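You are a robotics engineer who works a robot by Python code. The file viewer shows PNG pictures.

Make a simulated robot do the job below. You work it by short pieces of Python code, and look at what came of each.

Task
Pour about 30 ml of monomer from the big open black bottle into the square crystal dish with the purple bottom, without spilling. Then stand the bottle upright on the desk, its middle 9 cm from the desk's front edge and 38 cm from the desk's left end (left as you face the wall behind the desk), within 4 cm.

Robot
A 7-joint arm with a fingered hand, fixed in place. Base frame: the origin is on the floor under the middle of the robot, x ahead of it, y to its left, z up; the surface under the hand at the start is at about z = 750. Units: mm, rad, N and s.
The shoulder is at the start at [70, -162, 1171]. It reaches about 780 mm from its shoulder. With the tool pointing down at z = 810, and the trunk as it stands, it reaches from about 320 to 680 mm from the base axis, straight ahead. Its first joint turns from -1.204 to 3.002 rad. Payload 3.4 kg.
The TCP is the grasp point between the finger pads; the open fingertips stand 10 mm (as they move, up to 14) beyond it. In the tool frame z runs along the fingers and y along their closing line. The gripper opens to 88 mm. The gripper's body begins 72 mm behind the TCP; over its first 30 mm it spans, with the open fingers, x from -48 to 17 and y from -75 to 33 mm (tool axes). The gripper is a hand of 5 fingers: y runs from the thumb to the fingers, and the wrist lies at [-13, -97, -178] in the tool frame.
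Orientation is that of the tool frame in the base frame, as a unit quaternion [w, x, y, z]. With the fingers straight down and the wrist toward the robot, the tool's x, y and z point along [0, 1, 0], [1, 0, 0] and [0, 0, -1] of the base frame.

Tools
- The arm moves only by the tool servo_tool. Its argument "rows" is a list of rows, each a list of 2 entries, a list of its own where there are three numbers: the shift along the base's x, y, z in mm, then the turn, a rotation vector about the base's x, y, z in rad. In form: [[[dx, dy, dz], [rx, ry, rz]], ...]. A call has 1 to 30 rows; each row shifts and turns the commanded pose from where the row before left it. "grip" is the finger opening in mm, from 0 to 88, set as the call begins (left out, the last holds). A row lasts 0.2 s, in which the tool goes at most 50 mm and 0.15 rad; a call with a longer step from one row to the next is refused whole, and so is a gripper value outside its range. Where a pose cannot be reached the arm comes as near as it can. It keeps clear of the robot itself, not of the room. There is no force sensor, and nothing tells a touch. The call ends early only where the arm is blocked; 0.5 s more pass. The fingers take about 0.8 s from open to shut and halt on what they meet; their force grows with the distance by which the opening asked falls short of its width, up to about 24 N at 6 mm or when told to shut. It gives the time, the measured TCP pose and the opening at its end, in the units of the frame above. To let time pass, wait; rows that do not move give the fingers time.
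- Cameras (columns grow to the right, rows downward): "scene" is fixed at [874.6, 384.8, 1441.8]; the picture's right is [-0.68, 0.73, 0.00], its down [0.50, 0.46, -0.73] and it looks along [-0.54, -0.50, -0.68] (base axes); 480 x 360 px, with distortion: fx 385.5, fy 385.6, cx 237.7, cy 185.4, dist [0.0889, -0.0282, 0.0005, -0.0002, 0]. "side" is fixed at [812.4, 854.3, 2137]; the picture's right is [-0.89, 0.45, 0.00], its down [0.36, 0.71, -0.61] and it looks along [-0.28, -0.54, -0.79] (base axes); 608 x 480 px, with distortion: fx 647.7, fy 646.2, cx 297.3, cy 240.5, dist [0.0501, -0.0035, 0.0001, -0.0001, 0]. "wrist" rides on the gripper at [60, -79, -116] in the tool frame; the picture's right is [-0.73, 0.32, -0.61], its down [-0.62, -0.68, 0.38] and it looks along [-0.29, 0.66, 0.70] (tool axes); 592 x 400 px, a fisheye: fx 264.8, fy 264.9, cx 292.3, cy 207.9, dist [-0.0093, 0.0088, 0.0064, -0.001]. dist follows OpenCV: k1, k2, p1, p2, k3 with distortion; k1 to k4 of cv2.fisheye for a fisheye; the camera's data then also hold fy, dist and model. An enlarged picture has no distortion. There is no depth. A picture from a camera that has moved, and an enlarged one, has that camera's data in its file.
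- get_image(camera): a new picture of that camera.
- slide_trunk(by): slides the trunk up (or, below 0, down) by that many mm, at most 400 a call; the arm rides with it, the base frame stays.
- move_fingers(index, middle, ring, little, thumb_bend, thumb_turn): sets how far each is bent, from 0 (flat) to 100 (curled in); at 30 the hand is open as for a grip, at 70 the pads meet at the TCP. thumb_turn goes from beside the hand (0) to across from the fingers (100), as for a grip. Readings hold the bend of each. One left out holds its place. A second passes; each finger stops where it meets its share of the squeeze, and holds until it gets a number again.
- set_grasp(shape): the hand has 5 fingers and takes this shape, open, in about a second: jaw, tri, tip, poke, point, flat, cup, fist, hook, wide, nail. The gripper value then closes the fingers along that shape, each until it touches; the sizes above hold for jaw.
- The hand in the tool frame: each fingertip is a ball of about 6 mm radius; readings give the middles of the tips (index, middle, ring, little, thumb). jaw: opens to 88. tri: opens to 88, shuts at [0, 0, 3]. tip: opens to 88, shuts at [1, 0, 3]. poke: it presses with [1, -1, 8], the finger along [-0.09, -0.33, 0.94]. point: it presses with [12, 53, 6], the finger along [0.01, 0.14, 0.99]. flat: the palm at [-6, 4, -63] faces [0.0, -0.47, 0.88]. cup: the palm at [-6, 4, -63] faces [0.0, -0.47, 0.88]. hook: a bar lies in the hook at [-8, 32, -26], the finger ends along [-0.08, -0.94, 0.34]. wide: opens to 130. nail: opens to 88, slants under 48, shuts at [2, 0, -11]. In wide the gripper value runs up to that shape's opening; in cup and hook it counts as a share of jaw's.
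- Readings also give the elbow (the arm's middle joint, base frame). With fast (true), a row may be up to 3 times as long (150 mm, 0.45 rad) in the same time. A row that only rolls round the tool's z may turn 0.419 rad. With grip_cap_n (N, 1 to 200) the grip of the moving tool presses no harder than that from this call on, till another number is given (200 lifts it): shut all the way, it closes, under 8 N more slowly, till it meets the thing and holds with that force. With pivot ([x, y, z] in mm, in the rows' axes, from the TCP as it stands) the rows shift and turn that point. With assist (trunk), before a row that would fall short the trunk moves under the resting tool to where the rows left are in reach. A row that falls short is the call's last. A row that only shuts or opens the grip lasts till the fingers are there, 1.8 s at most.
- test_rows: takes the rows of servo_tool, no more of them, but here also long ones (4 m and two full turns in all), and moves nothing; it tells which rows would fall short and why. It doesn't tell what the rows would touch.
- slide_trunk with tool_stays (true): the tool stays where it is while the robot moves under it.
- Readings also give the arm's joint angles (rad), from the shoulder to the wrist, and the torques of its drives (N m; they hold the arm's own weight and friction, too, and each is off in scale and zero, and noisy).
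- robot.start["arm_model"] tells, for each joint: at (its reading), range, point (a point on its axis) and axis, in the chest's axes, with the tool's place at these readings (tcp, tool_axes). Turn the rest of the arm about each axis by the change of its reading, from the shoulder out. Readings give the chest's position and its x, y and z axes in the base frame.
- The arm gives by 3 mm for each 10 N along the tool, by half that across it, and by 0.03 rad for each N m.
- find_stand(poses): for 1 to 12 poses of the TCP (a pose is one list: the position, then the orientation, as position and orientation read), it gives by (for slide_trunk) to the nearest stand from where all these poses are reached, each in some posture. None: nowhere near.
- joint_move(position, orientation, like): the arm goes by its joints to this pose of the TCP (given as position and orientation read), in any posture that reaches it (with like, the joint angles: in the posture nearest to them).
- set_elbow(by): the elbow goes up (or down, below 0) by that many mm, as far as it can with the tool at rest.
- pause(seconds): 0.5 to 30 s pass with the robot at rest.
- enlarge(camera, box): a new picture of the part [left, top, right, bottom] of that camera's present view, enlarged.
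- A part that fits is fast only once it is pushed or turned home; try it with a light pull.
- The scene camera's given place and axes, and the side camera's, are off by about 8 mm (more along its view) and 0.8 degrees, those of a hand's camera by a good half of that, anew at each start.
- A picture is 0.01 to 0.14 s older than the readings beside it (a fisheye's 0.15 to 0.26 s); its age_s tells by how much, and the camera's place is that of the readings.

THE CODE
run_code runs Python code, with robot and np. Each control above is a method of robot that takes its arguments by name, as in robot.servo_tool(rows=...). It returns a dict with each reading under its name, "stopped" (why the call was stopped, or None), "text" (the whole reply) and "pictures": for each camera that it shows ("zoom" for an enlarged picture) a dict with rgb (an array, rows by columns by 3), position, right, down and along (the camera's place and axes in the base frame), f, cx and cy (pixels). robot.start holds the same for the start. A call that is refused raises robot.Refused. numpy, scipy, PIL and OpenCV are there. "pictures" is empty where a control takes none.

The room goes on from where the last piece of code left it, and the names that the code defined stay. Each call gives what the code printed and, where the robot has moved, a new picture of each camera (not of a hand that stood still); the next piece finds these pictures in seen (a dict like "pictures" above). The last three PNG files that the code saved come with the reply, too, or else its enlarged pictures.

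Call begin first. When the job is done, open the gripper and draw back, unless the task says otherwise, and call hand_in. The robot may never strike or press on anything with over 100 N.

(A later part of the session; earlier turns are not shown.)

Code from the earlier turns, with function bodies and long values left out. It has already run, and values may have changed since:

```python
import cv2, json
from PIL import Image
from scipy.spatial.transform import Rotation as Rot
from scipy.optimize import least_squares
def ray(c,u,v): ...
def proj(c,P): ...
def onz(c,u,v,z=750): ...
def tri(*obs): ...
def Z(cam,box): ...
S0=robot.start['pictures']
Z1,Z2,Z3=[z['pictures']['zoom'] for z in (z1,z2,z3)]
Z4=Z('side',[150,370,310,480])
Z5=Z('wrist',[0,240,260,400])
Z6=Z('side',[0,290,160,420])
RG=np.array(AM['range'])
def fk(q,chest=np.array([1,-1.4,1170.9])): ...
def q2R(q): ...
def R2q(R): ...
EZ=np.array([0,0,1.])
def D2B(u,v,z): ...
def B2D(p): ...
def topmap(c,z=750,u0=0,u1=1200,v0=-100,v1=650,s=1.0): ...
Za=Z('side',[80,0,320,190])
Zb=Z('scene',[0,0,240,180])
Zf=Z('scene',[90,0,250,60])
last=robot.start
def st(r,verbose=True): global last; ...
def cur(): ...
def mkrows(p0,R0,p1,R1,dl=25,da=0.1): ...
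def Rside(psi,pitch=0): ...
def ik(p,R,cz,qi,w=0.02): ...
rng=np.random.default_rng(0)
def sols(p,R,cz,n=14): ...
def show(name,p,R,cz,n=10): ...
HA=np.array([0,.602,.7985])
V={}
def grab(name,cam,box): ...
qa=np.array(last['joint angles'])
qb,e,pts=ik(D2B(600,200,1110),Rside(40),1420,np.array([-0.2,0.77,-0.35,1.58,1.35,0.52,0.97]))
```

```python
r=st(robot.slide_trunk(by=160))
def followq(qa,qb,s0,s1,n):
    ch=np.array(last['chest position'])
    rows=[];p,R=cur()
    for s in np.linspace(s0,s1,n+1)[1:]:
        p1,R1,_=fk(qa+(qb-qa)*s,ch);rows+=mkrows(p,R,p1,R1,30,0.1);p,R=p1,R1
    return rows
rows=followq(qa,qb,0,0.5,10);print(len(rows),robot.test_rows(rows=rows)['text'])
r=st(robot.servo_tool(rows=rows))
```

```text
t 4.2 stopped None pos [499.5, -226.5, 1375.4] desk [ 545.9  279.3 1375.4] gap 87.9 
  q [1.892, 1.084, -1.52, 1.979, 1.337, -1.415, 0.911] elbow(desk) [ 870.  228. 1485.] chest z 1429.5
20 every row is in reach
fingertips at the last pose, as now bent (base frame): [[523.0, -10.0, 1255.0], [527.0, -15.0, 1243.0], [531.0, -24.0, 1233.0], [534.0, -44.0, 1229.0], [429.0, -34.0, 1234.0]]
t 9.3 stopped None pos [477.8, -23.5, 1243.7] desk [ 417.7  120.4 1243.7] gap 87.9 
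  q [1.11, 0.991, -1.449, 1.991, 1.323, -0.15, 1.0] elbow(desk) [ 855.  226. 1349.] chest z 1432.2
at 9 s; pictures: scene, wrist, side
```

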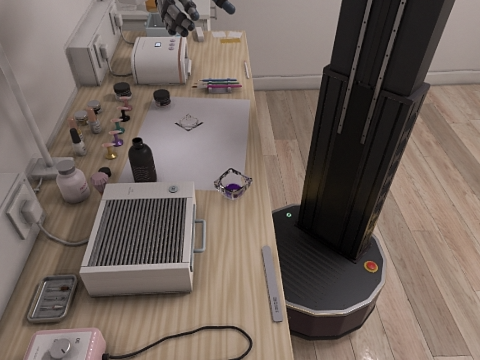

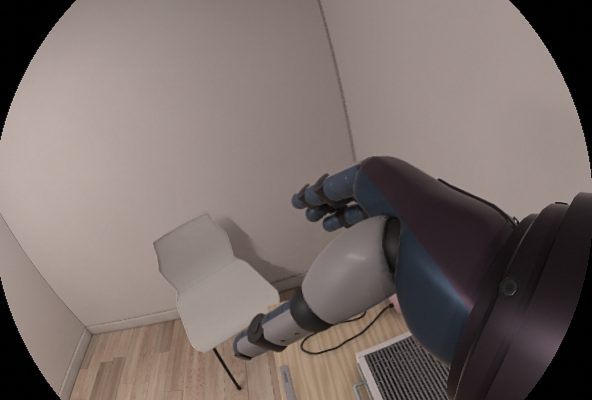

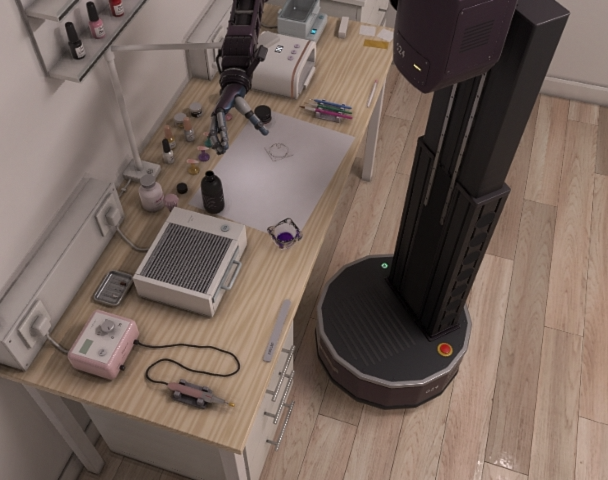

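```python
LA=D2B(750,340,1135);LB=D2B(950,235,1135)
def segd(a,b,c,d):
    s=np.linspace(0,1,30)[:,None];A=a+(b-a)*s;B=c+(d-c)*s
    return np.min(np.linalg.norm(A[:,None]-B[None],axis=2))
def lampd(q,cz):
    p,R,pts=fk(q,np.array([1,-1.4,cz]))
    return min(segd(pts[1],pts[3],LA,LB),segd(pts[3],pts[5],LA,LB),segd(pts[5],p,LA,LB))
p,R=cur()
for q,pts in sols(p,R,1432,20): print(q.round(2),B2D(pts[3]).round(),round(lampd(q,1432)))
grab('B1','wrist',[200,330,480,400]);
```

```text
[ 0.31  0.18  0.01  1.98  1.14 -1.33  0.43] [ 757.   54. 1152.] 242
[ 0.32  0.28 -0.08  1.98  1.19 -1.22  0.47] [ 777.   73. 1158.] 225
[ 0.33  0.41 -0.19  1.98  1.24 -1.08  0.53] [ 801.   98. 1172.] 194
[ 0.34  0.43 -0.21  1.98  1.25 -1.05  0.54] [ 805.  102. 1175.] 189
[ 0.38  0.56 -0.34  1.98  1.3  -0.91  0.59] [ 825.  128. 1195.] 164
[ 0.42  0.64 -0.44  1.98  1.33 -0.8   0.63] [ 837.  144. 1211.] 153
[ 0.45  0.68 -0.49  1.98  1.34 -0.76  0.65] [ 841.  151. 1219.] 151
[ 0.46  0.7  -0.52  1.98  1.35 -0.73  0.65] [ 843.  155. 1224.] 149
[ 0.46  0.7  -0.52  1.98 -1.79  0.73 -2.49] [ 844.  156. 1225.] 149
[ 0.55  0.79 -0.67  1.98  1.38 -0.61  0.7 ] [ 852.  174. 1248.] 151
[ 0.61  0.84 -0.77  1.98  1.39 -0.53  0.72] [ 856.  185. 1264.] 157
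[ 0.61  0.84 -0.77  1.98  1.39 -0.53  0.72] [ 856.  185. 1264.] 157
[ 0.64  0.86 -0.82  1.98  1.4  -0.5   0.74] [ 857.  189. 1271.] 160
[ 0.73  0.91 -0.95  1.98 -1.73  0.41 -2.37] [ 858.  199. 1290.] 172
[ 0.75  0.92 -0.97  1.98 -1.72  0.4  -2.37] [ 859.  201. 1293.] 174
[ 0.93  0.97 -1.22  1.98 -1.71  0.26 -2.31] [ 857.  215. 1323.] 198
[ 1.08  0.99 -1.42  1.98  1.41 -0.16  0.91] [ 854.  223. 1347.] 218
[ 1.33  0.99 -1.74  1.98  0.07 -0.02  2.33] [ 844.  233. 1383.] 243
[ 1.34  0.99 -1.75  1.98 -0.09 -0.02  2.49] [ 843.  233. 1384.] 243
[ 1.34  0.99 -1.75  1.98 -0.09 -0.02  2.49] [ 843.  233. 1384.] 243
at 9 s; pictures: 025_zoom.png
```

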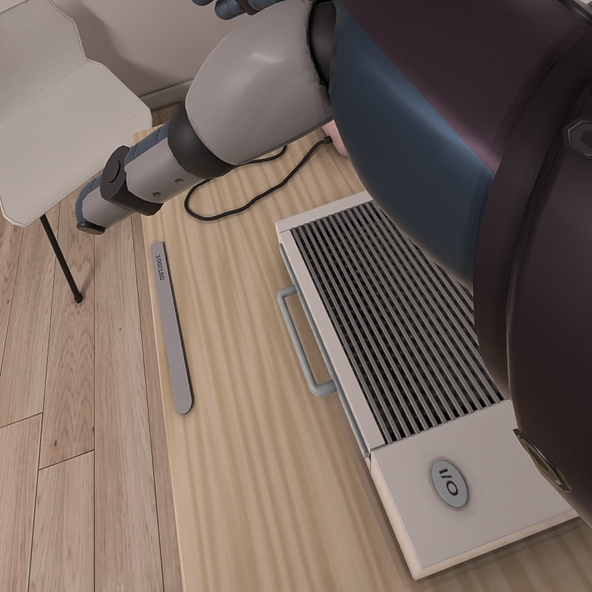

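```python
r=st(robot.set_elbow(by=-160))
print(lampd(np.array(last['joint angles']),last['chest position'][2]))
```

```text
t 11.0 stopped None pos [477.6, -24.1, 1244.0] desk [ 418.3  120.7 1244. ] gap 87.9 
  q [0.387, 0.569, -0.358, 1.995, 1.285, -0.895, 0.614] elbow(desk) [ 827.  129. 1194.] chest z 1429.9
161.93011645898338
at 11 s; pictures: scene, wrist, side
```

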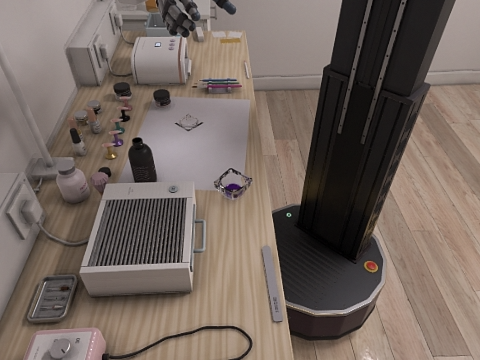

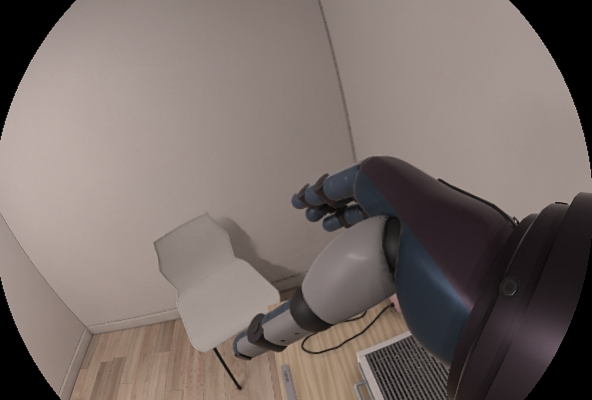

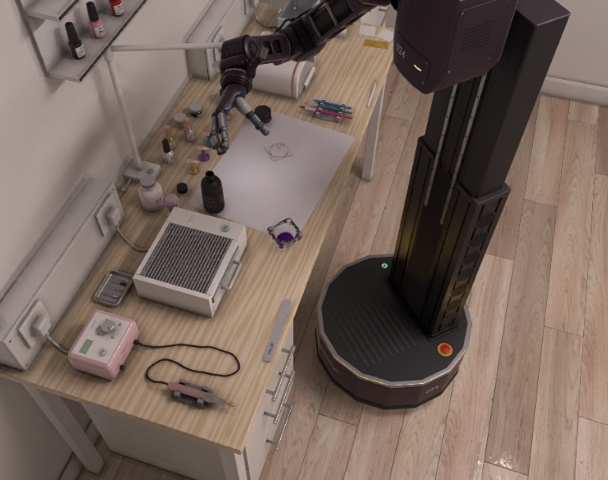

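```python
qa=np.array(last['joint angles']);cz=last['chest position'][2]
qb,e,pts=ik(D2B(560,150,1100),Rside(40),cz,np.array([-0.4,0.5,-0.3,1.9,1.4,0.5,0.6]));print(qb,e,B2D(pts[3]))
print([round(lampd(qa+(qb-qa)*s,cz)) for s in np.linspace(0,1,8)])
rows=followq(qa,qb,0,0.6,6);print(len(rows),robot.test_rows(rows=rows)['text'])
r=st(robot.servo_tool(rows=rows))
print(lampd(np.array(last['joint angles']),last['chest position'][2]))
```

```text
[-0.449  0.468 -0.336  1.959  1.398  0.46   0.465] 0.016802525045089584 [ 964.456  -46.485 1166.497]
[162, 169, 178, 191, 208, 225, 242, 260]
12 every row is in reach
fingertips at the last pose, as now bent (base frame): [[502.0, -76.0, 1179.0], [505.0, -77.0, 1166.0], [505.0, -81.0, 1152.0], [499.0, -97.0, 1140.0], [411.0, -42.0, 1162.0]]
t 14.1 stopped None pos [455.6, -61.0, 1168.6] desk [ 459.9  131.2 1168.6] gap 87.9 
  q [-0.166, 0.347, -0.194, 1.977, 1.422, -0.271, 0.342] elbow(desk) [ 890.  -13. 1138.] chest z 1430.9
243.4416042314559
at 14 s; pictures: scene, wrist, side
```

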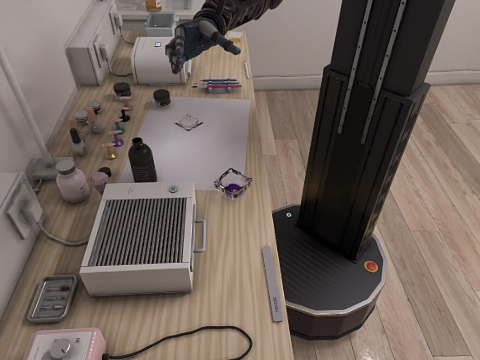

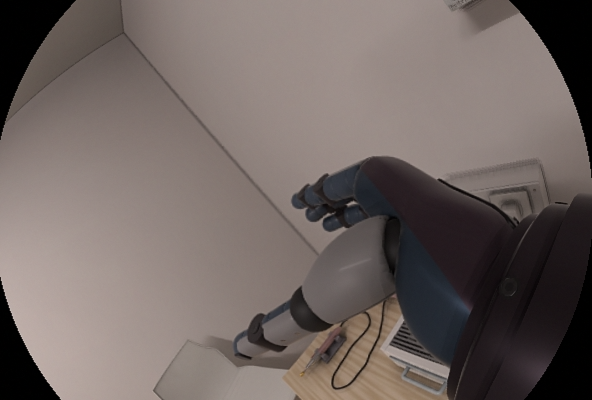

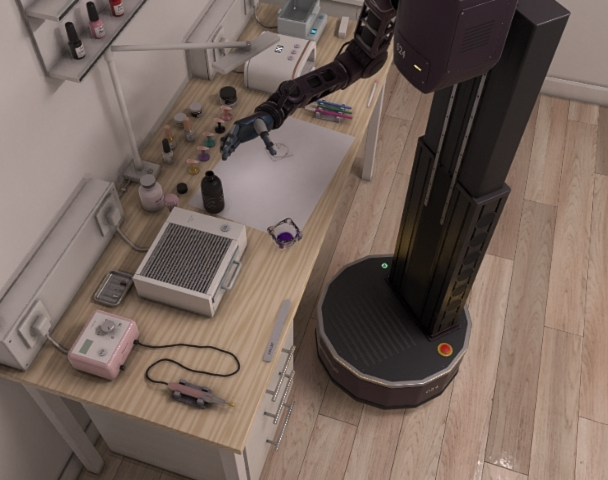

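```python
grab('C1','scene',[160,5,260,80]);grab('C2','side',[205,95,305,175])
CAMT=np.array([60,-79,-116.])
def Rhand(head,pitch,roll):
    # hand axis heading (deg, base), pitch down (deg), pronation (deg)
    R=Rside(head+37);h=R@HA
    R=Rot.from_rotvec(-h*np.radians(roll)).as_matrix()@R
    left=np.cross(EZ,h)
    return Rot.from_rotvec(left*np.radians(pitch)).as_matrix()@R
for cz in (1300,1350):
  for (hd,pi,ro,cp) in [(20,40,60,(600,110,1050)),(0,35,50,(640,250,1090))]:
    R=Rhand(hd,pi,ro);p=D2B(*cp)-R@CAMT
    q,e,pts=ik(p,R,cz,np.array(last['joint angles']));print(cz,B2D(p).round(),q.round(2),round(e,1),B2D(pts[3]).round(),B2D(pts[5]).round(),round(lampd(q,cz)),(R.T@(-EZ)).round(2))
```

```text
1300 [544. 190. 932.] [-0.12  0.49 -0.1   2.09  0.52 -0.99  0.5 ] 0.1 [ 908.   28. 1025.] [ 683.  153. 1076.] 205 [-0.38 -0.14  0.91]
1300 [606. 343. 974.] [-0.03  0.57  0.17  1.87  0.58 -0.92  0.73] 0.1 [ 910.   65. 1043.] [ 736.  253. 1101.] 90 [-0.53 -0.16  0.84]
1350 [544. 190. 932.] [-0.15  0.43 -0.11  1.93  0.52 -0.84  0.39] 0.1 [ 902.    9. 1067.] [ 683.  153. 1076.] 205 [-0.38 -0.14  0.91]
1350 [606. 343. 974.] [-0.05  0.5   0.15  1.73  0.58 -0.78  0.62] 0.1 [ 900.   49. 1081.] [ 736.  253. 1101.] 90 [-0.53 -0.16  0.84]
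at 14 s; pictures: 031_zoom.png, 032_zoom.png
```

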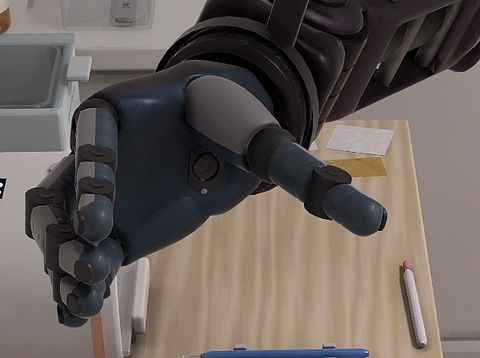

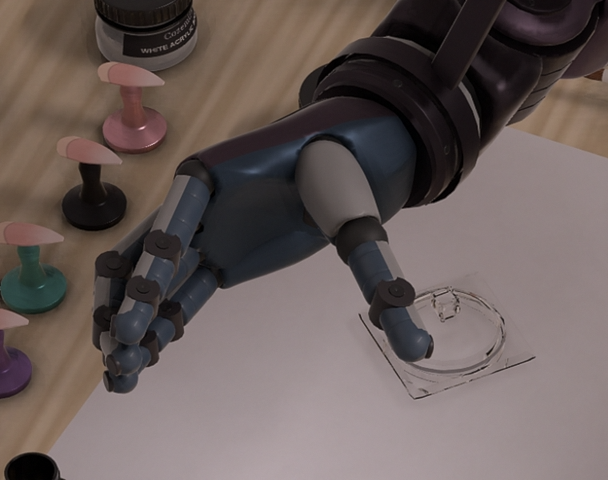

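```python
FT={}
FT['C']=(cur(),np.array(last['fingertips']))
def goto(p1,R1,dl=25,da=0.1,grip=None,verbose=True,**kw):
    p,R=cur();rows=mkrows(p,R,p1,R1,dl,da)
    while rows:
        chunk,rows=rows[:30],rows[30:]
        t=robot.test_rows(rows=chunk)['text']
        if not t.startswith('every row'): print('TEST',t);return None
        a=dict(rows=chunk,**kw)
        if grip is not None:a['grip']=grip
        r=st(robot.servo_tool(**a),verbose and not rows)
        if r['stopped']: print('STOP',r['text']);return r
    p,R=cur()
    if verbose: print('  err',(p-p1).round(1),np.degrees(Rot.from_matrix(R@R1.T).as_rotvec()).round(2),'lamp',round(lampd(np.array(last['joint angles']),last['chest position'][2])))
    return r
st(robot.slide_trunk(by=-100))
R=Rhand(20,40,60);p=D2B(600,110,1075)-R@CAMT
goto(p,R);
```

```text
t 15.7 stopped None pos [455.6, -60.9, 1068.1] desk [ 459.8  131.2 1068.1] gap 87.9 
  q [-0.166, 0.346, -0.188, 1.979, 1.415, -0.276, 0.349] elbow(desk) [ 890.  -14. 1037.] chest z 1331.4
t 19.1 stopped None pos [438.8, -160.9, 959.3] desk [542.4 190.  959.3] gap 87.9 
  q [-0.113, 0.517, -0.14, 2.072, 0.49, -0.955, 0.534] elbow(desk) [ 910.   35. 1060.] chest z 1330.9
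  err [1.4 1.  1.9] [-0.28 -0.36  0.31] lamp 202
at 19 s; pictures: scene, wrist, side
```

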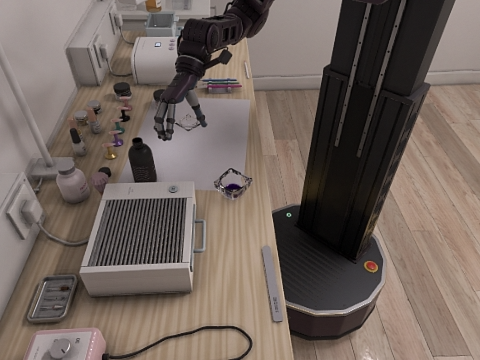

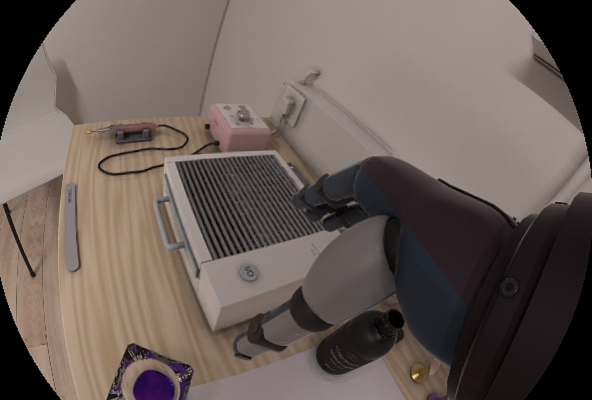

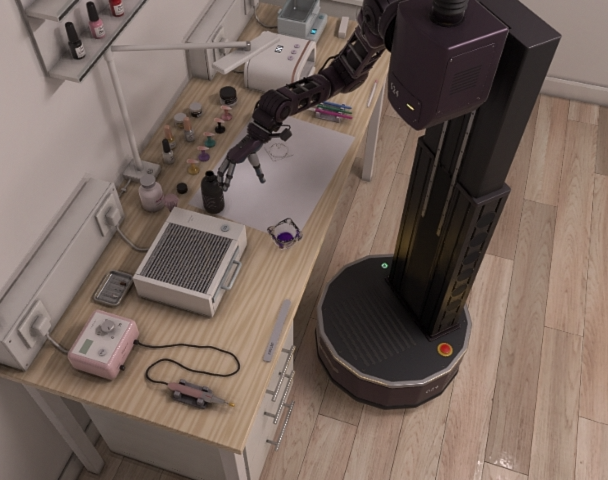

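```python
FT['D']=(cur(),np.array(last['fingertips']))
grab('D1','wrist',[105,340,200,400]);grab('D2','wrist',[305,290,425,390]);grab('D3','wrist',[55,105,275,300]);
```

```text
at 19 s; pictures: 037_zoom.png, 038_zoom.png, 039_zoom.png
```

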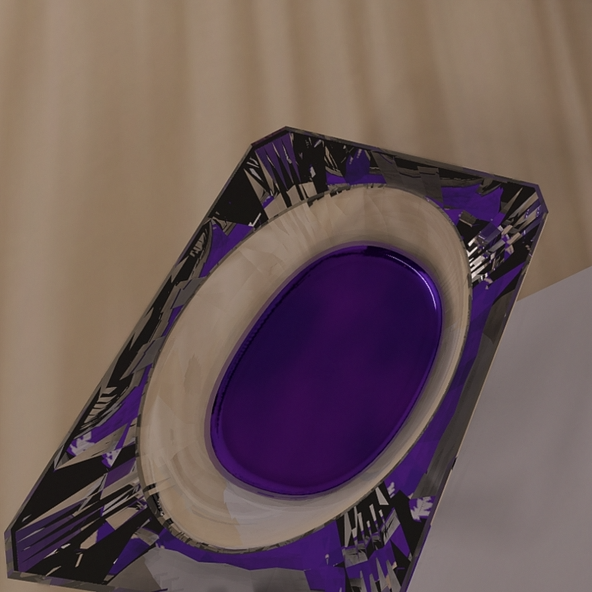

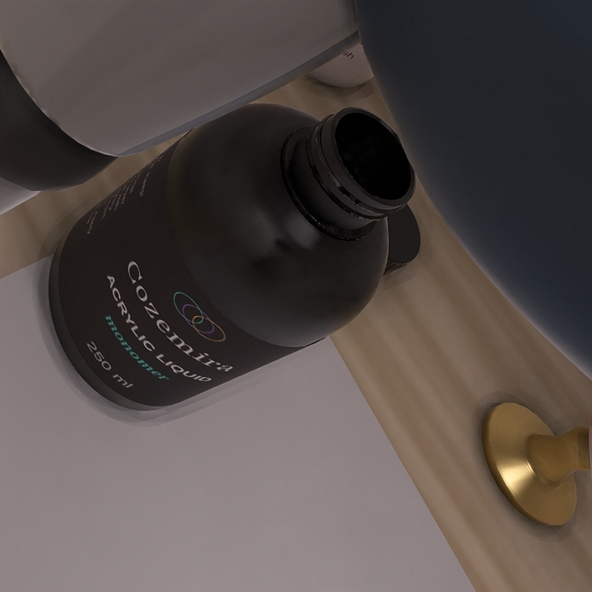

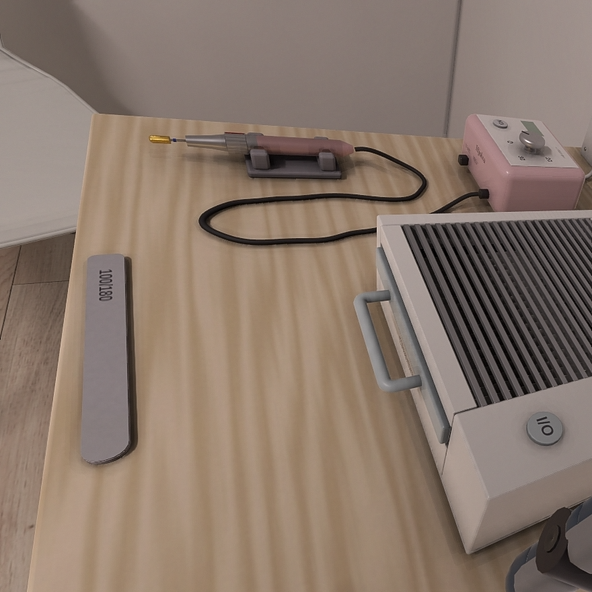

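```python
grab('D4','scene',[120,100,220,175]);grab('D5','side',[190,140,290,220]);grab('D6','scene',[95,170,255,300]);
```

```text
at 19 s; pictures: 040_zoom.png, 041_zoom.png, 042_zoom.png
```

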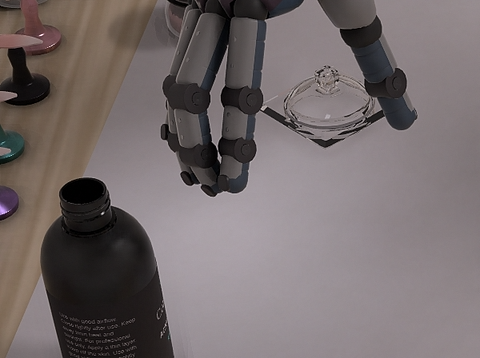

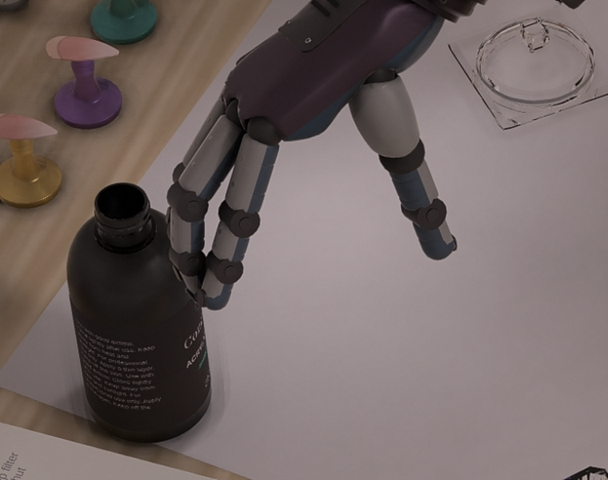

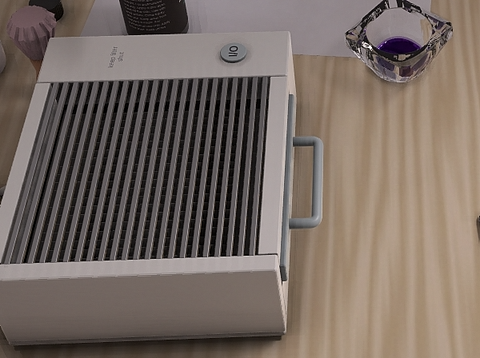

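```python
OBS={
'io':dict(Z1=(336,311),Z3=(195,328),Z5=(411,43),A1=(403,57),B1=(449,482),D3=(545,427),D6=(233,52)),
'mouth':dict(Z1=(186,106),Z3=(129,93),Z5=(527,131),A1=(499,129),A3=(52,316),D2=(371,157),D4=(84,191),D5=(122,202),Zb=(271,278),Za=(327,438)),
'FL':dict(Z4=(346,349),A2=(137,355),D3=(93,114),B1=(134,134)),
'bit':dict(Z4=(310,169),A2=(180,391),D3=(160,139)),
'mat':dict(Z3=(33,225),Z5=(540,100),A1=(518,102)),
'dcFR':dict(Z3=(282,318),Z1=(420,279),B1=(421,571),D3=(490,498),D6=(290,32)),
'dcFL':dict(A2=(293,487),B1=(275,223),D3=(378,216),D6=(278,270)),
'lid1':dict(D5=(448,42),A3=(247,220),D4=(261,108),Z1=(338,32),A1=(459,366),Z5=(481,423)),
'lid2':dict(D5=(502,128),A3=(279,271),D4=(325,147),Z1=(399,68),A1=(412,355),Z5=(423,411),Z3=(405,40)),
'fileL':dict(A2=(141,464),D3=(106,256),B1=(156,242)),
'fileR':dict(A2=(134,577),D3=(103,463),B1=(184,414),A1=(158,24)),
}
TIPS=[('C',4,'C1',(366,217)),('C',0,'C1',(93,222)),('C',4,'C2',(411,343)),('C',0,'C2',(128,328)),
      ('D',4,'D4',(402,116)),('D',0,'D4',(233,178)),('D',4,'D5',(438,243)),('D',0,'D5',(215,294))]
def fixcam(c,kind,cal,pose=None,dp=None):
    c=dict(c);A=np.stack([c['right'],c['down'],c['along']],1);U_,_,Vt=np.linalg.svd(A);A=U_@Vt
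    x=cal[kind];pos=np.array(c['position'])+A@x[:3];A=A@Rot.from_rotvec(x[3:]).as_matrix()
    if dp is not None: pos=pos+dp[:3];A=Rot.from_rotvec(dp[3:]).as_matrix()@A
    c['position']=pos;c['right'],c['down'],c['along']=A.T
    return c
def BA():
    names=list(OBS);groups=sorted({n[0] for n in V if V[n][0]=='wrist'})
    P0=np.array([tri(*[(V[k][1],*uv) for k,uv in OBS[n].items()])[0] for n in names])
    def unpack(x):
        cal=dict(scene=x[0:6],side=x[6:12],wrist=x[12:18]);g=dict(zip(groups,x[18:18+6*len(groups)].reshape(-1,6)));P=x[18+6*len(groups):].reshape(-1,3)
        cams={n:fixcam(v[1],v[0],cal,dp=g[n[0]] if v[0]=='wrist' else None) for n,v in V.items()}
        return cal,g,P,cams
    def f(x,verb=False):
        cal,g,P,cams=unpack(x);r=[]
        for n,p in zip(names,P):
            for k,uv in OBS[n].items():
                e=proj(cams[k],p)[0]-uv;r+=list(e/1.5)
                if verb and np.abs(e).max()>2: print(n,k,e.round(1))
        for ft,i,k,uv in TIPS:
            (p,R),t=FT[ft];e=proj(cams[k],p+R@t[i])[0]-uv;r+=list(e/4)
            if verb: print('tip',ft,i,k,e.round(1))
        for k,s in (('scene',1),('side',1),('wrist',.55)): r+=list(cal[k]/(s*np.array([6,6,10,.01,.01,.01])))
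        for k in g: r+=list(g[k]/np.array([1,1,1,.002,.002,.002]))
        return np.array(r)
    s=least_squares(f,np.r_[np.zeros(18+6*len(groups)),P0.ravel()],loss='soft_l1',x_scale='jac')
    f(s.x,True);cal,g,P,cams=unpack(s.x)
    for k in cal: print(k,cal[k][:3].round(1),np.degrees(cal[k][3:]).round(2))
    for k in g: print(k,g[k][:3].round(1),np.degrees(g[k][3:]).round(2))
    for n,p in zip(names,P): print(n,p.round(1),B2D(p).round(1))
    return cal,dict(zip(names,P)),cams
CAL,PTS,CAMS=BA()
```

```text
lid1 D4 [-2.3 -0.6]
tip C 4 C1 [-2.3 -3.7]
tip C 0 C1 [ 2.7 -1.7]
tip C 4 C2 [-0.3 -1.4]
tip C 0 C2 [ 1.8 -1.1]
tip D 4 D4 [-1.2  0.9]
tip D 0 D4 [0.5 3. ]
tip D 4 D5 [-2.   2.6]
tip D 0 D5 [-1.3  3.3]
scene [ 2.6 -5.2  1.3] [-0.69  0.39 -0.04]
side [ 0.4 -1.3  2.6] [-0.19  0.18 -0.51]
wrist [ 4.  -2.6  2.9] [ 0.07  0.65 -0.3 ]
A [ 0.6 -0.6  0.2] [-0.06 -0.08 -0.04]
B [ 0.4 -0.1  0.1] [-0.01 -0.04  0.03]
D [-1.1  0.7 -0.4] [0.   0.06 0.03]
Z [0.3 0.1 0.1] [ 0.02 -0.02 -0.01]
io [ 503.8 -147.1  838.8] [486.7 226.2 838.8]
mouth [ 479.6 -298.1  884.4] [610.6 315.9 884.4]
FL [690.4 368.3 749.9] [ -9.7  -6.3 749.9]
bit [668.7 272.1 776.1] [ 73.7  46.4 776.1]
mat [ 543.2 -340.4  750.3] [595.6 390.7 750.3]
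dcFR [ 453.6 -135.4  835.1] [513.9 182.5 835.1]
dcFL [620.3  34.4 835.8] [276.  180.3 835.8]
lid1 [ 258.7 -444.1  757.5] [870.  262.9 757.5]
lid2 [ 259.  -379.5  756.7] [824.2 217.4 756.7]
fileL [551.5 202.7 753.7] [205.6  12.6 753.7]
fileR [429.8  72.5 752.6] [383.7  18.6 752.6]
at 19 s; pictures: none, as the robot has not moved
```

```python
def C(name):
    if name in CAMS: return CAMS[name]
    return fixcam(V[name][1],V[name][0],CAL)
def circ(c,r,n=200,ax=EZ):
    ax=np.array(ax,float);ax/=np.linalg.norm(ax);a=np.cross(ax,[0.3,0.9,0.1]);a/=np.linalg.norm(a);b=np.cross(ax,a)
    t=np.linspace(0,2*np.pi,n)[:,None];return np.array(c)+r*(np.cos(t)*a+np.sin(t)*b)
def fitcirc(obs,x0):
    def f(x):
        r=[]
        for k,pts in obs.items():
            for uv in pts:
                p=onz(C(k),*uv,x[2]);r.append(np.hypot(*(p-x[:3])[:2])-x[3])
        return r
    s=least_squares(f,x0);return s.x,np.round(s.fun,1)
def overlay(name,curves,fn,scale=2,box=None,gamma=1.0,cam=None):
    c=cam or C(name);im=c['rgb']
    im=(255*(im/255.)**gamma).astype(np.uint8)
    im=cv2.resize(im,None,fx=scale,fy=scale,interpolation=cv2.INTER_CUBIC)
    cols=[(0,255,0),(255,255,0),(0,255,255),(255,0,0),(255,128,0),(255,255,255)]
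    for i,cv in enumerate(curves):
        for u,v in (proj(c,cv)+.5)*scale-.5:
            if 0<=u<im.shape[1] and 0<=v<im.shape[0]: cv2.circle(im,(int(round(u)),int(round(v))),1 if len(cv)>3 else 3,cols[i%6],-1)
    if box: im=im[box[1]*scale:box[3]*scale,box[0]*scale:box[2]*scale]
    if fn: Image.fromarray(im).save(fn)
    return im
rim={'D1':[(365,184),(472,295),(140,455),(232,552),(270,219),(165,345),(400,462),(440,208)],
     'Z2':[(157,156),(299,156),(228,107),(228,208)],'Z3':[(407,342),(505,345),(455,303),(457,387)]}
RIM,e=fitcirc(rim,[360,-100,795,29]);print(RIM,B2D(RIM[:3]),e)
pur={'D1':[(365,243),(442,315),(210,430),(285,498),(290,280),(240,345),(400,425)],'Z2':[(230,170),(182,192),(277,191)],'Z3':[(457,346),(421,370),(492,370)]}
PUR,e=fitcirc(pur,[360,-100,765,22]);print(PUR,B2D(PUR[:3]),e)
cs=[circ(RIM[:3],RIM[3],60),circ(PUR[:3],PUR[3],60)]
overlay('D1',cs,'o1.png',gamma=.7);overlay('Z2',cs,'o2.png',3,[90,60,370,290],gamma=.7);overlay('Z3',cs,'o3.png',4,[360,270,550,440],gamma=.7);
```

```text
[ 356.051 -100.682  792.089   30.377] [558.353  88.907 792.089] [-0.3 -0.8 -0.  -0.2  0.2 -0.2 -0.7 -0.7 -0.3 -1.2  0.   1.2 -0.6 -0.6  2.9  1.2]
[ 355.646 -100.57   762.314   22.642] [558.56   88.541 762.314] [ 0.3  0.1  1.2  0.3 -0.1 -0.6 -0.3 -0.  -0.2 -0.4  0.4 -0.1 -0.6]
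at 19 s; pictures: o1.png, o2.png, o3.png
```

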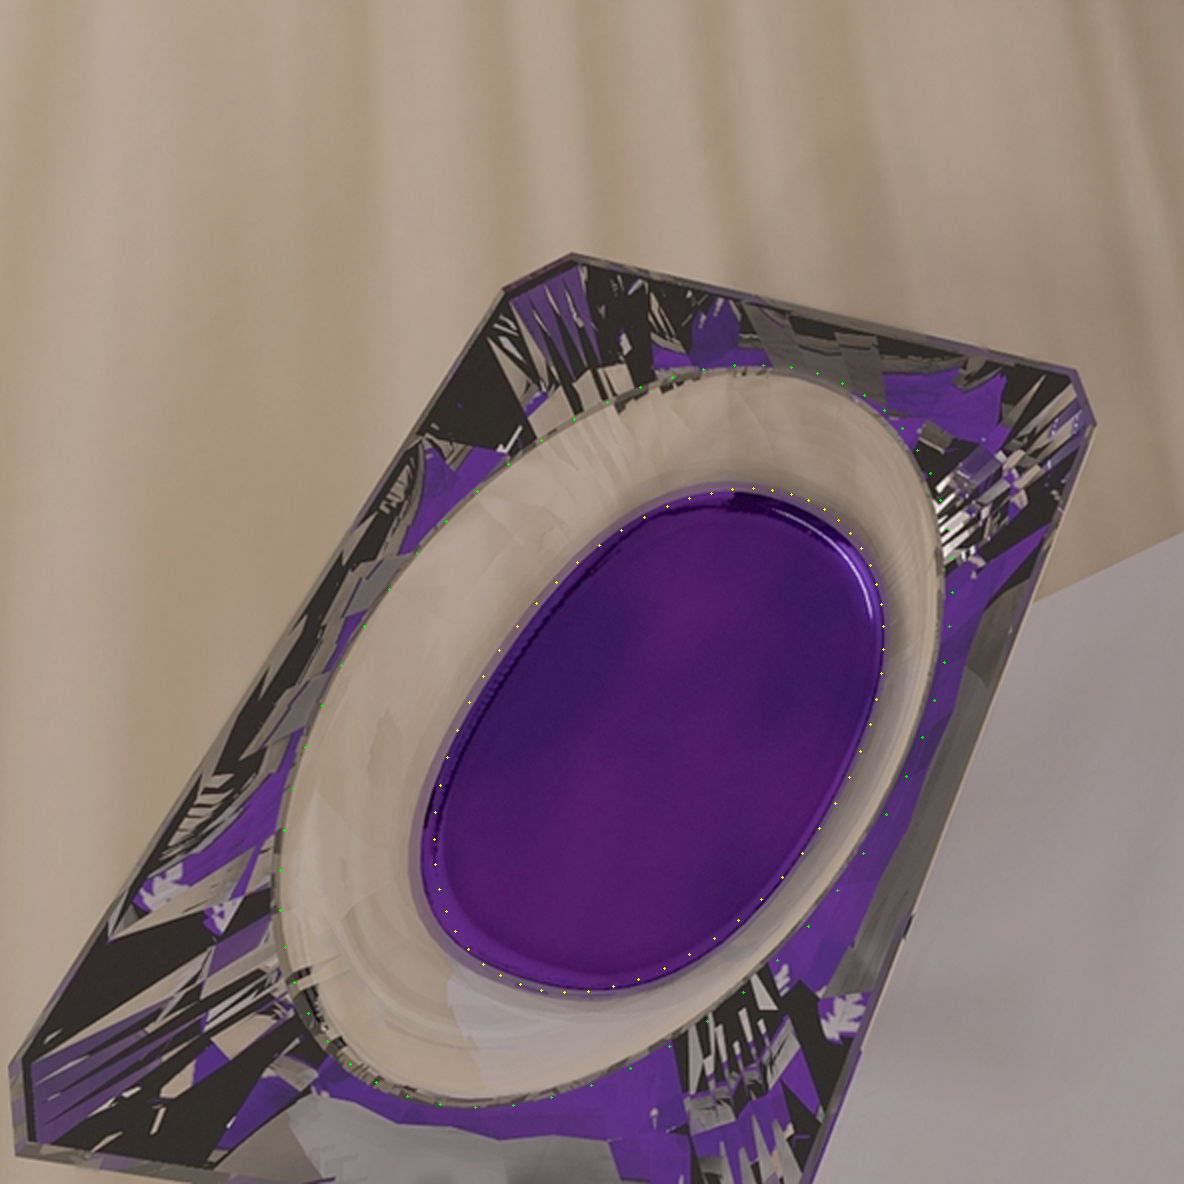

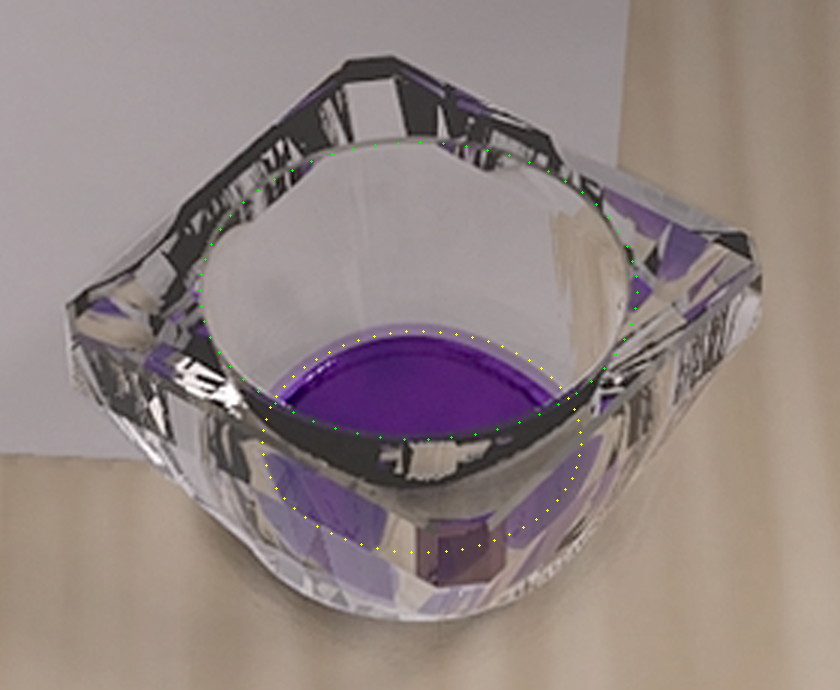

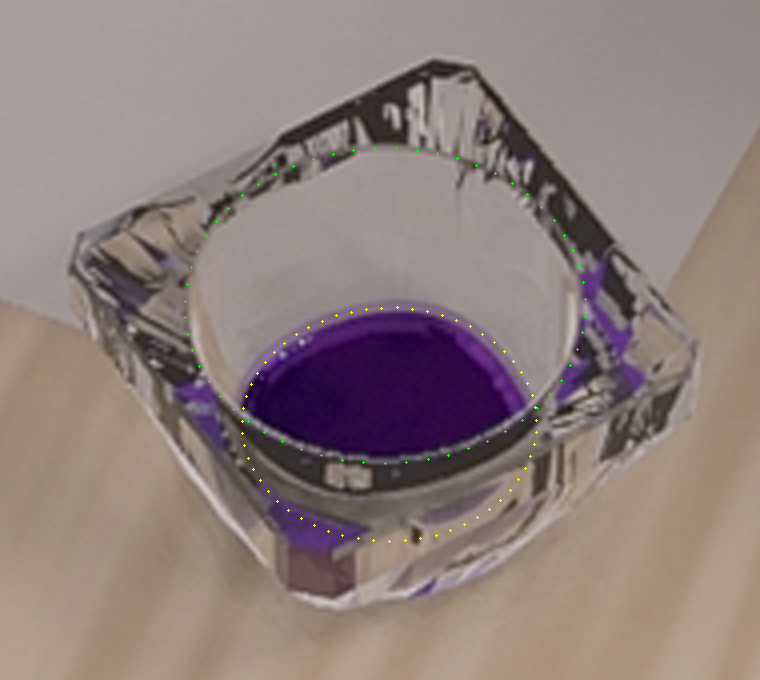

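```python
BM=PTS['mouth'].copy()
def rectify_side(name,axis_pt,axis_dir=EZ,h0=-10,h1=145,w=45,s=5,cam=None):
    c=cam or C(name);a=np.array(axis_dir);view=axis_pt+a*70-c['position'];e=np.cross(view,a);e/=np.linalg.norm(e)
    X,H=np.meshgrid(np.arange(-w,w,1/s),np.arange(h1,h0,-1/s))
    P=axis_pt+X.reshape(-1,1)*e+H.reshape(-1,1)*a
    px=proj(c,P).astype(np.float32).reshape(X.shape+(2,))
    im=cv2.remap(c['rgb'],px[...,0],px[...,1],cv2.INTER_CUBIC);im=(255*(im/255.)**.6).astype(np.uint8)
    for x in range(-40,41,10): cv2.line(im,(int((x+w)*s),0),(int((x+w)*s),im.shape[0]),(0,160,0),1)
    return im
B0=np.array([BM[0],BM[1],750.5])
PROF=[(0,26),(3,27.5),(30,27.5),(60,27.5),(88,27.5),(98,25.5),(106,21),(112,14),(115,12),(134,11.5)]
cs=[circ(B0+EZ*h,r,50) for h,r in PROF]
overlay('D2',cs,'o1.png',2,[20,60,450,450],gamma=.6);overlay('Z1',cs,'o2.png',3,[120,70,300,310],gamma=.6);overlay('D5',cs,'o3.png',3,[40,160,240,460],gamma=.6);
```

```text
at 19 s; pictures: o1.png, o2.png, o3.png
```

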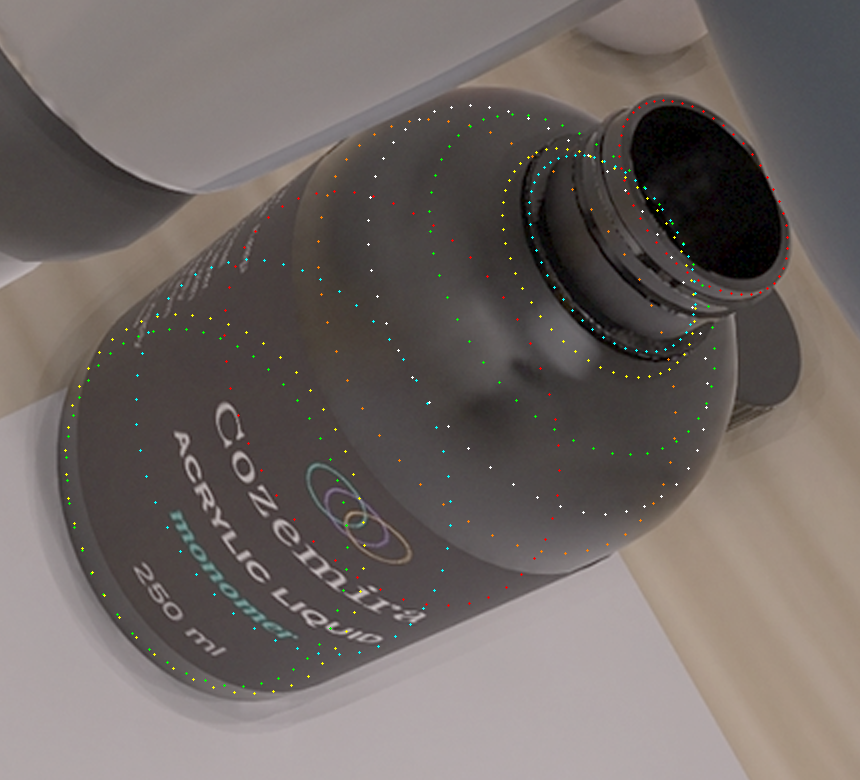

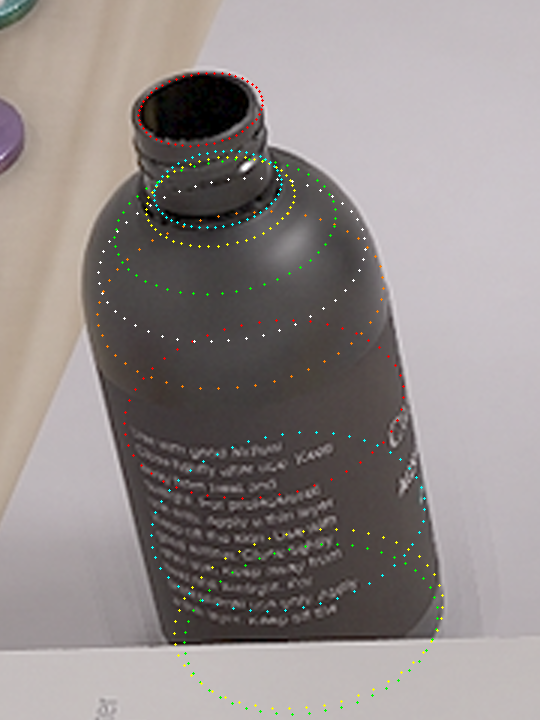

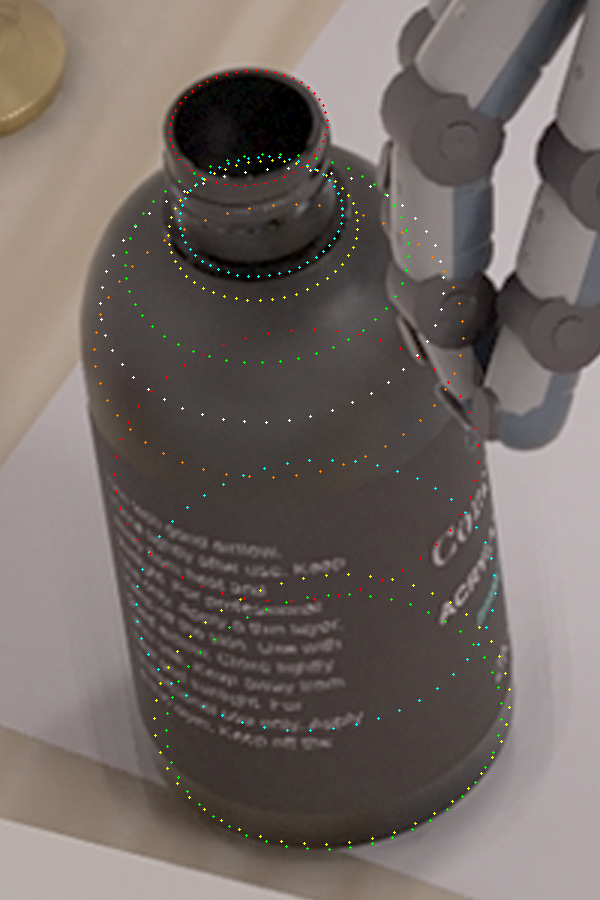

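```python
B0=np.array([480.2,-298.8,750.5])
RG_=Rside(30)
p1=D2B(650,215,960)
q,e,pts=ik(p1,RG_,1330,np.array(last['joint angles']));print(q.round(2),e,B2D(pts[3]),B2D(pts[5]))
goto(p1,RG_,grip=57);
print(last['fingertips'],last['bend'])
p,R=cur()
def boxat(cam,P,w,h=None):
    c=fixcam(S0[cam],cam,CAL);u,v=proj(c,P)[0];h=h or w*.75
    return [int(round(u-w/2)),int(round(v-h/2)),int(round(u+w/2)),int(round(v+h/2))]
FT['E']=(cur(),np.array(last['fingertips']))
grab('E1','scene',boxat('scene',p+R@[0,-10,-50],110));grab('E2','side',boxat('side',p+R@[0,-10,-50],110));
```

```text
[-0.54  0.32  0.02  1.76  0.74  0.39  1.17] 0.09124649706815202 [ 962.832  -90.439 1065.234] [796.617  75.403 947.553]
t 22.6 stopped None pos [379.7, -253.8, 957.2] desk [649.9 213.9 957.2] gap 60.2 
  q [-0.532, 0.442, -0.11, 1.744, 1.019, 0.511, 0.967] elbow(desk) [ 978.  -63. 1072.] chest z 1331.8
  err [-0.7  0.8 -2.8] [ 0.16  0.04 -0.  ] lamp 239
[[5.5, 33.4, 4.4], [-9.8, 34.2, 2.9], [-23.3, 35.0, 1.0], [-34.1, 34.6, -10.6], [0.2, -35.8, 3.1]] [44.0, 44.0, 44.0, 45.0, 42.0, 99.0]
at 23 s; pictures: scene, wrist, side, 045_zoom.png, 046_zoom.png
```

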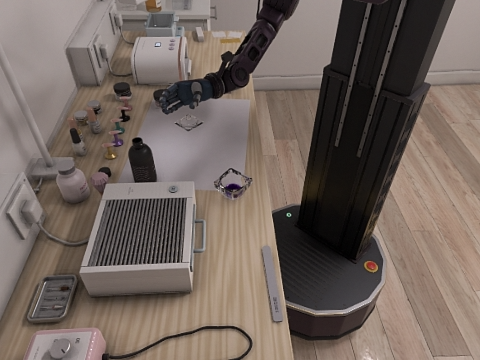

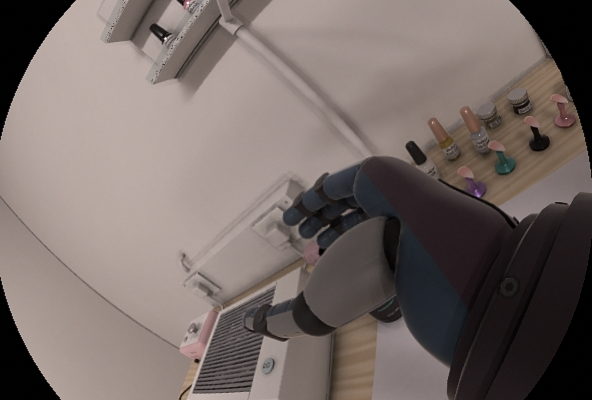

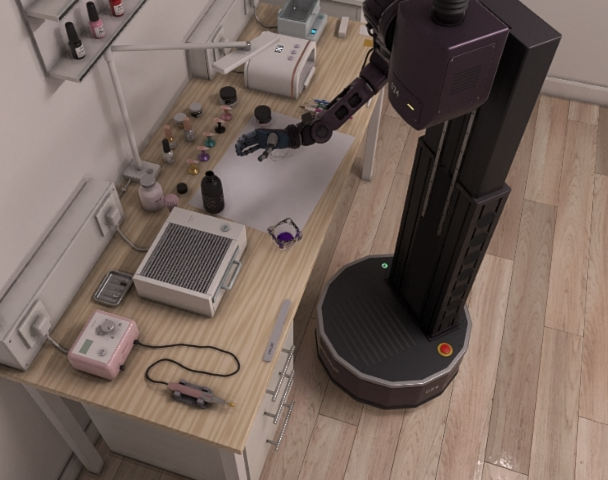

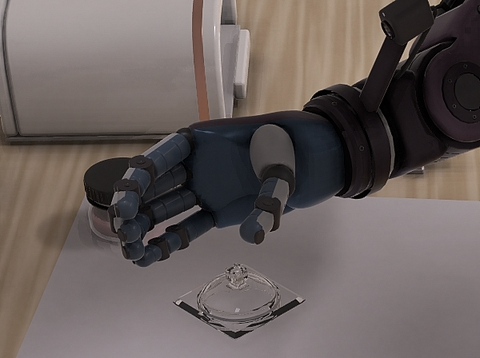

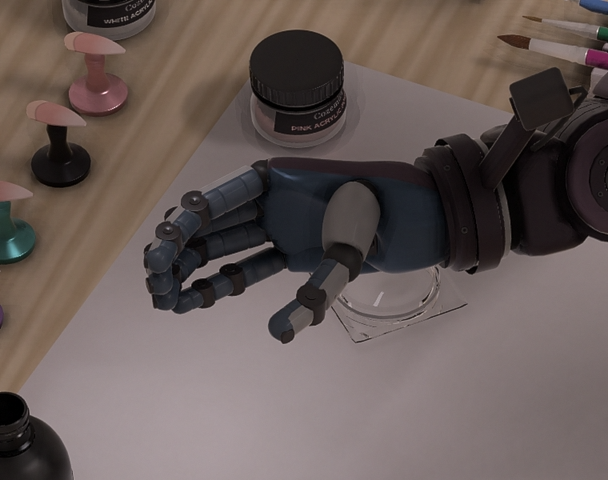

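```python
(p,R),_=FT['E']
J={'idx tip':((126,207),(159,260)),'idx dip':((127,185),(168,232)),'idx pip':((143,163),(195,200)),'idx mcp':((186,132),(262,166)),
   'th tip':((252,232),(282,327)),'th ip':((268,205),(312,298)),'th mcp':((277,175),(343,258)),'th base':((272,135),(355,195)),'cam':((406,17),(540,98))}
for n,(a,b) in J.items():
    P,e=tri((C('E1'),*a),(C('E2'),*b));print(n,(R.T@(P-p)).round(1),e.round(1))
# views resampled on the tool's y-z plane
def toolplane(c,p,R,x,s=5):
    Y,Zz=np.meshgrid(np.arange(-80,80,1/s),np.arange(40,-120,-1/s))
    P=p+np.stack([np.full(Y.size,x),Y.ravel(),Zz.ravel()],1)@R.T
    px=proj(c,P).astype(np.float32).reshape(Y.shape+(2,))
    im=cv2.remap(c['rgb'],px[...,0],px[...,1],cv2.INTER_CUBIC);im=(255*(im/255.)**.6).astype(np.uint8)
    for zc,col in((0,(0,255,0)),(-15,(255,255,0)),(-30,(255,0,0))): cv2.circle(im,(80*s,(40-zc)*s),int(28.5*s),col,1)
    return im
Image.fromarray(toolplane(C('E2'),p,R,4)).save('o1.png')
```

```text
idx tip [ 6.4 35.4  4. ] [0.6 0.6]
idx dip [12.2 38.8 -8.4] [0.5 0.5]
idx pip [ 13.5  38.9 -31.2] [0.5 0.5]
idx mcp [ 15.1  25.7 -66. ] [0.1 0.1]
th tip [  0.5 -34.    3.4] [0.1 0.1]
th ip [  6.6 -38.1 -14.8] [0.4 0.4]
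th mcp [  7.8 -35.  -43.3] [1.1 1.1]
th base [ 14.9 -22.  -74.1] [0.4 0.4]
cam [  64.8  -86.5 -130.9] [0.2 0.2]
at 23 s; pictures: o1.png
```

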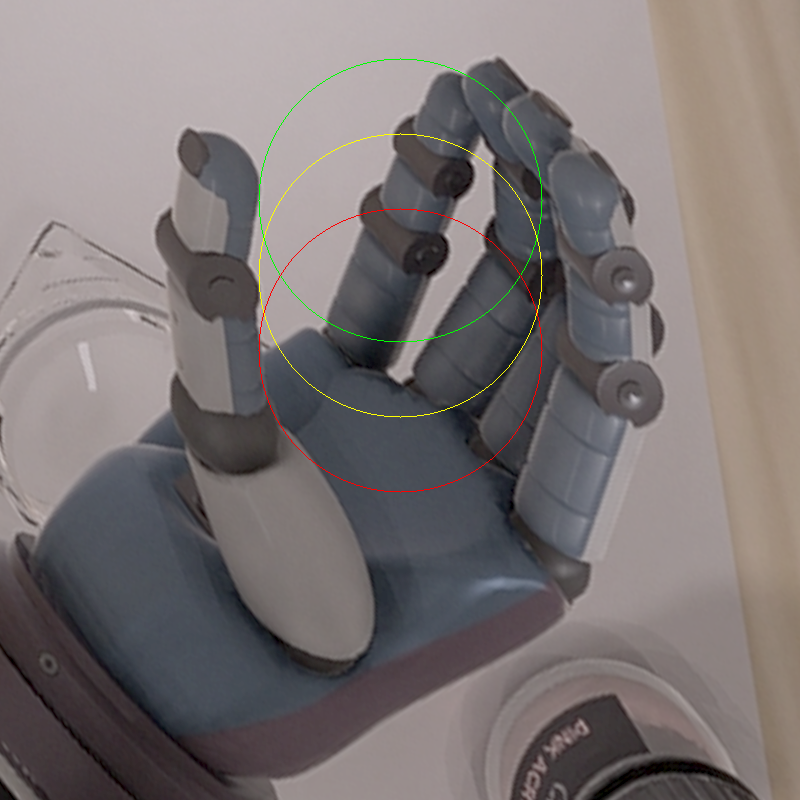

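```python
BT=np.array([-75,0.5,-18.])  # bottle base centre in tool frame (planned)
PG=B0-RG_@BT
print(PG,B2D(PG))
st(robot.slide_trunk(by=-100,tool_stays=True))
ppre=PG-RG_[:,2]*65+EZ*60
q,e,pts=ik(PG,RG_,1230,np.array(last['joint angles']));print(q.round(2),e,B2D(pts[3]),B2D(pts[5]))
goto(ppre,RG_,dl=15,grip=88);
```

```text
[ 495.538 -289.367  825.5  ] [593.141 320.96  825.5  ]
t 24.6 stopped None pos [380.2, -253.9, 957.3] desk [649.6 214.3 957.3] gap 60.2 
  q [-0.59, 0.108, 0.298, 2.164, 1.22, -0.077, 0.607] elbow(desk) [ 936. -147.  960.] chest z 1232.0
[-0.1   0.47 -0.22  1.28  0.89  0.49  1.21] 0.15761815250665284 [898.784  24.192 950.958] [739.747 181.299 813.102]
t 26.6 stopped None pos [439.8, -321.9, 886.1] desk [655.6 304.6 886.1] gap 81.0 
  q [-0.386, 0.602, -0.059, 1.658, 1.152, 0.41, 1.023] elbow(desk) [976.   3. 983.] chest z 1231.4
  err [ 0.6 -0.   0.6] [ 0.3  -0.17  0.25] lamp 261
at 27 s; pictures: scene, wrist, side
```

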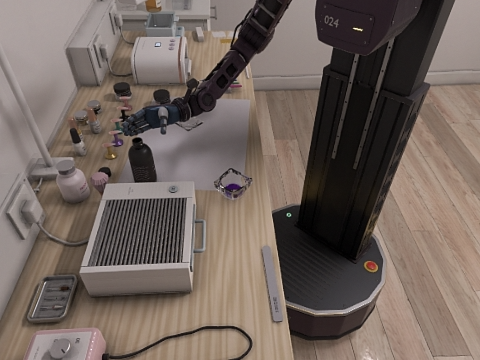

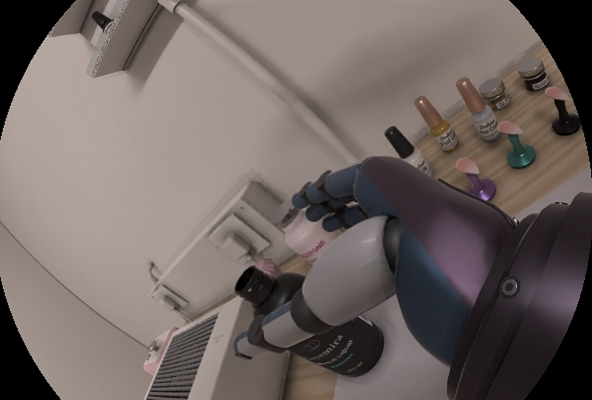

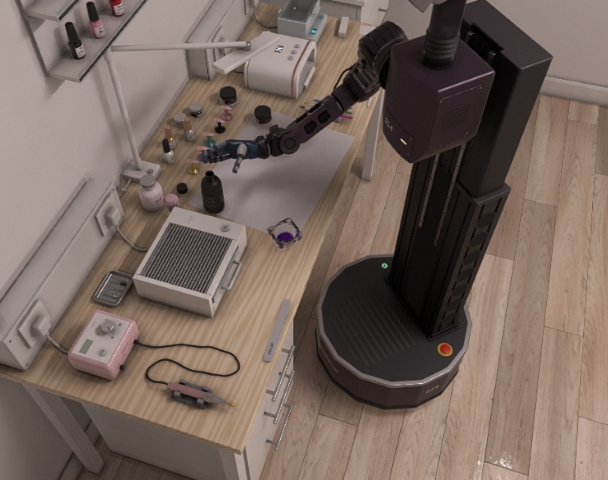

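```python
print(last['fingertips'],last['finger_gap'])
PROF=[(0,27),(3,28.5),(30,28.5),(60,28.5),(92,28.5),(100,26.5),(107,22),(112,16),(114,13),(134,12)]
grab('F1','wrist',[225,250,395,390])
cs=[circ(B0+EZ*h,r,50) for h,r in PROF]
overlay('F1',cs,'o1.png',2,gamma=.6);
```

```text
[[4.8, 48.9, 2.0], [-8.6, 50.1, 3.7], [-23.0, 49.5, 1.1], [-37.1, 48.5, -16.2], [-0.3, -49.7, 1.1]] 81.0
at 29 s; pictures: o1.png
```

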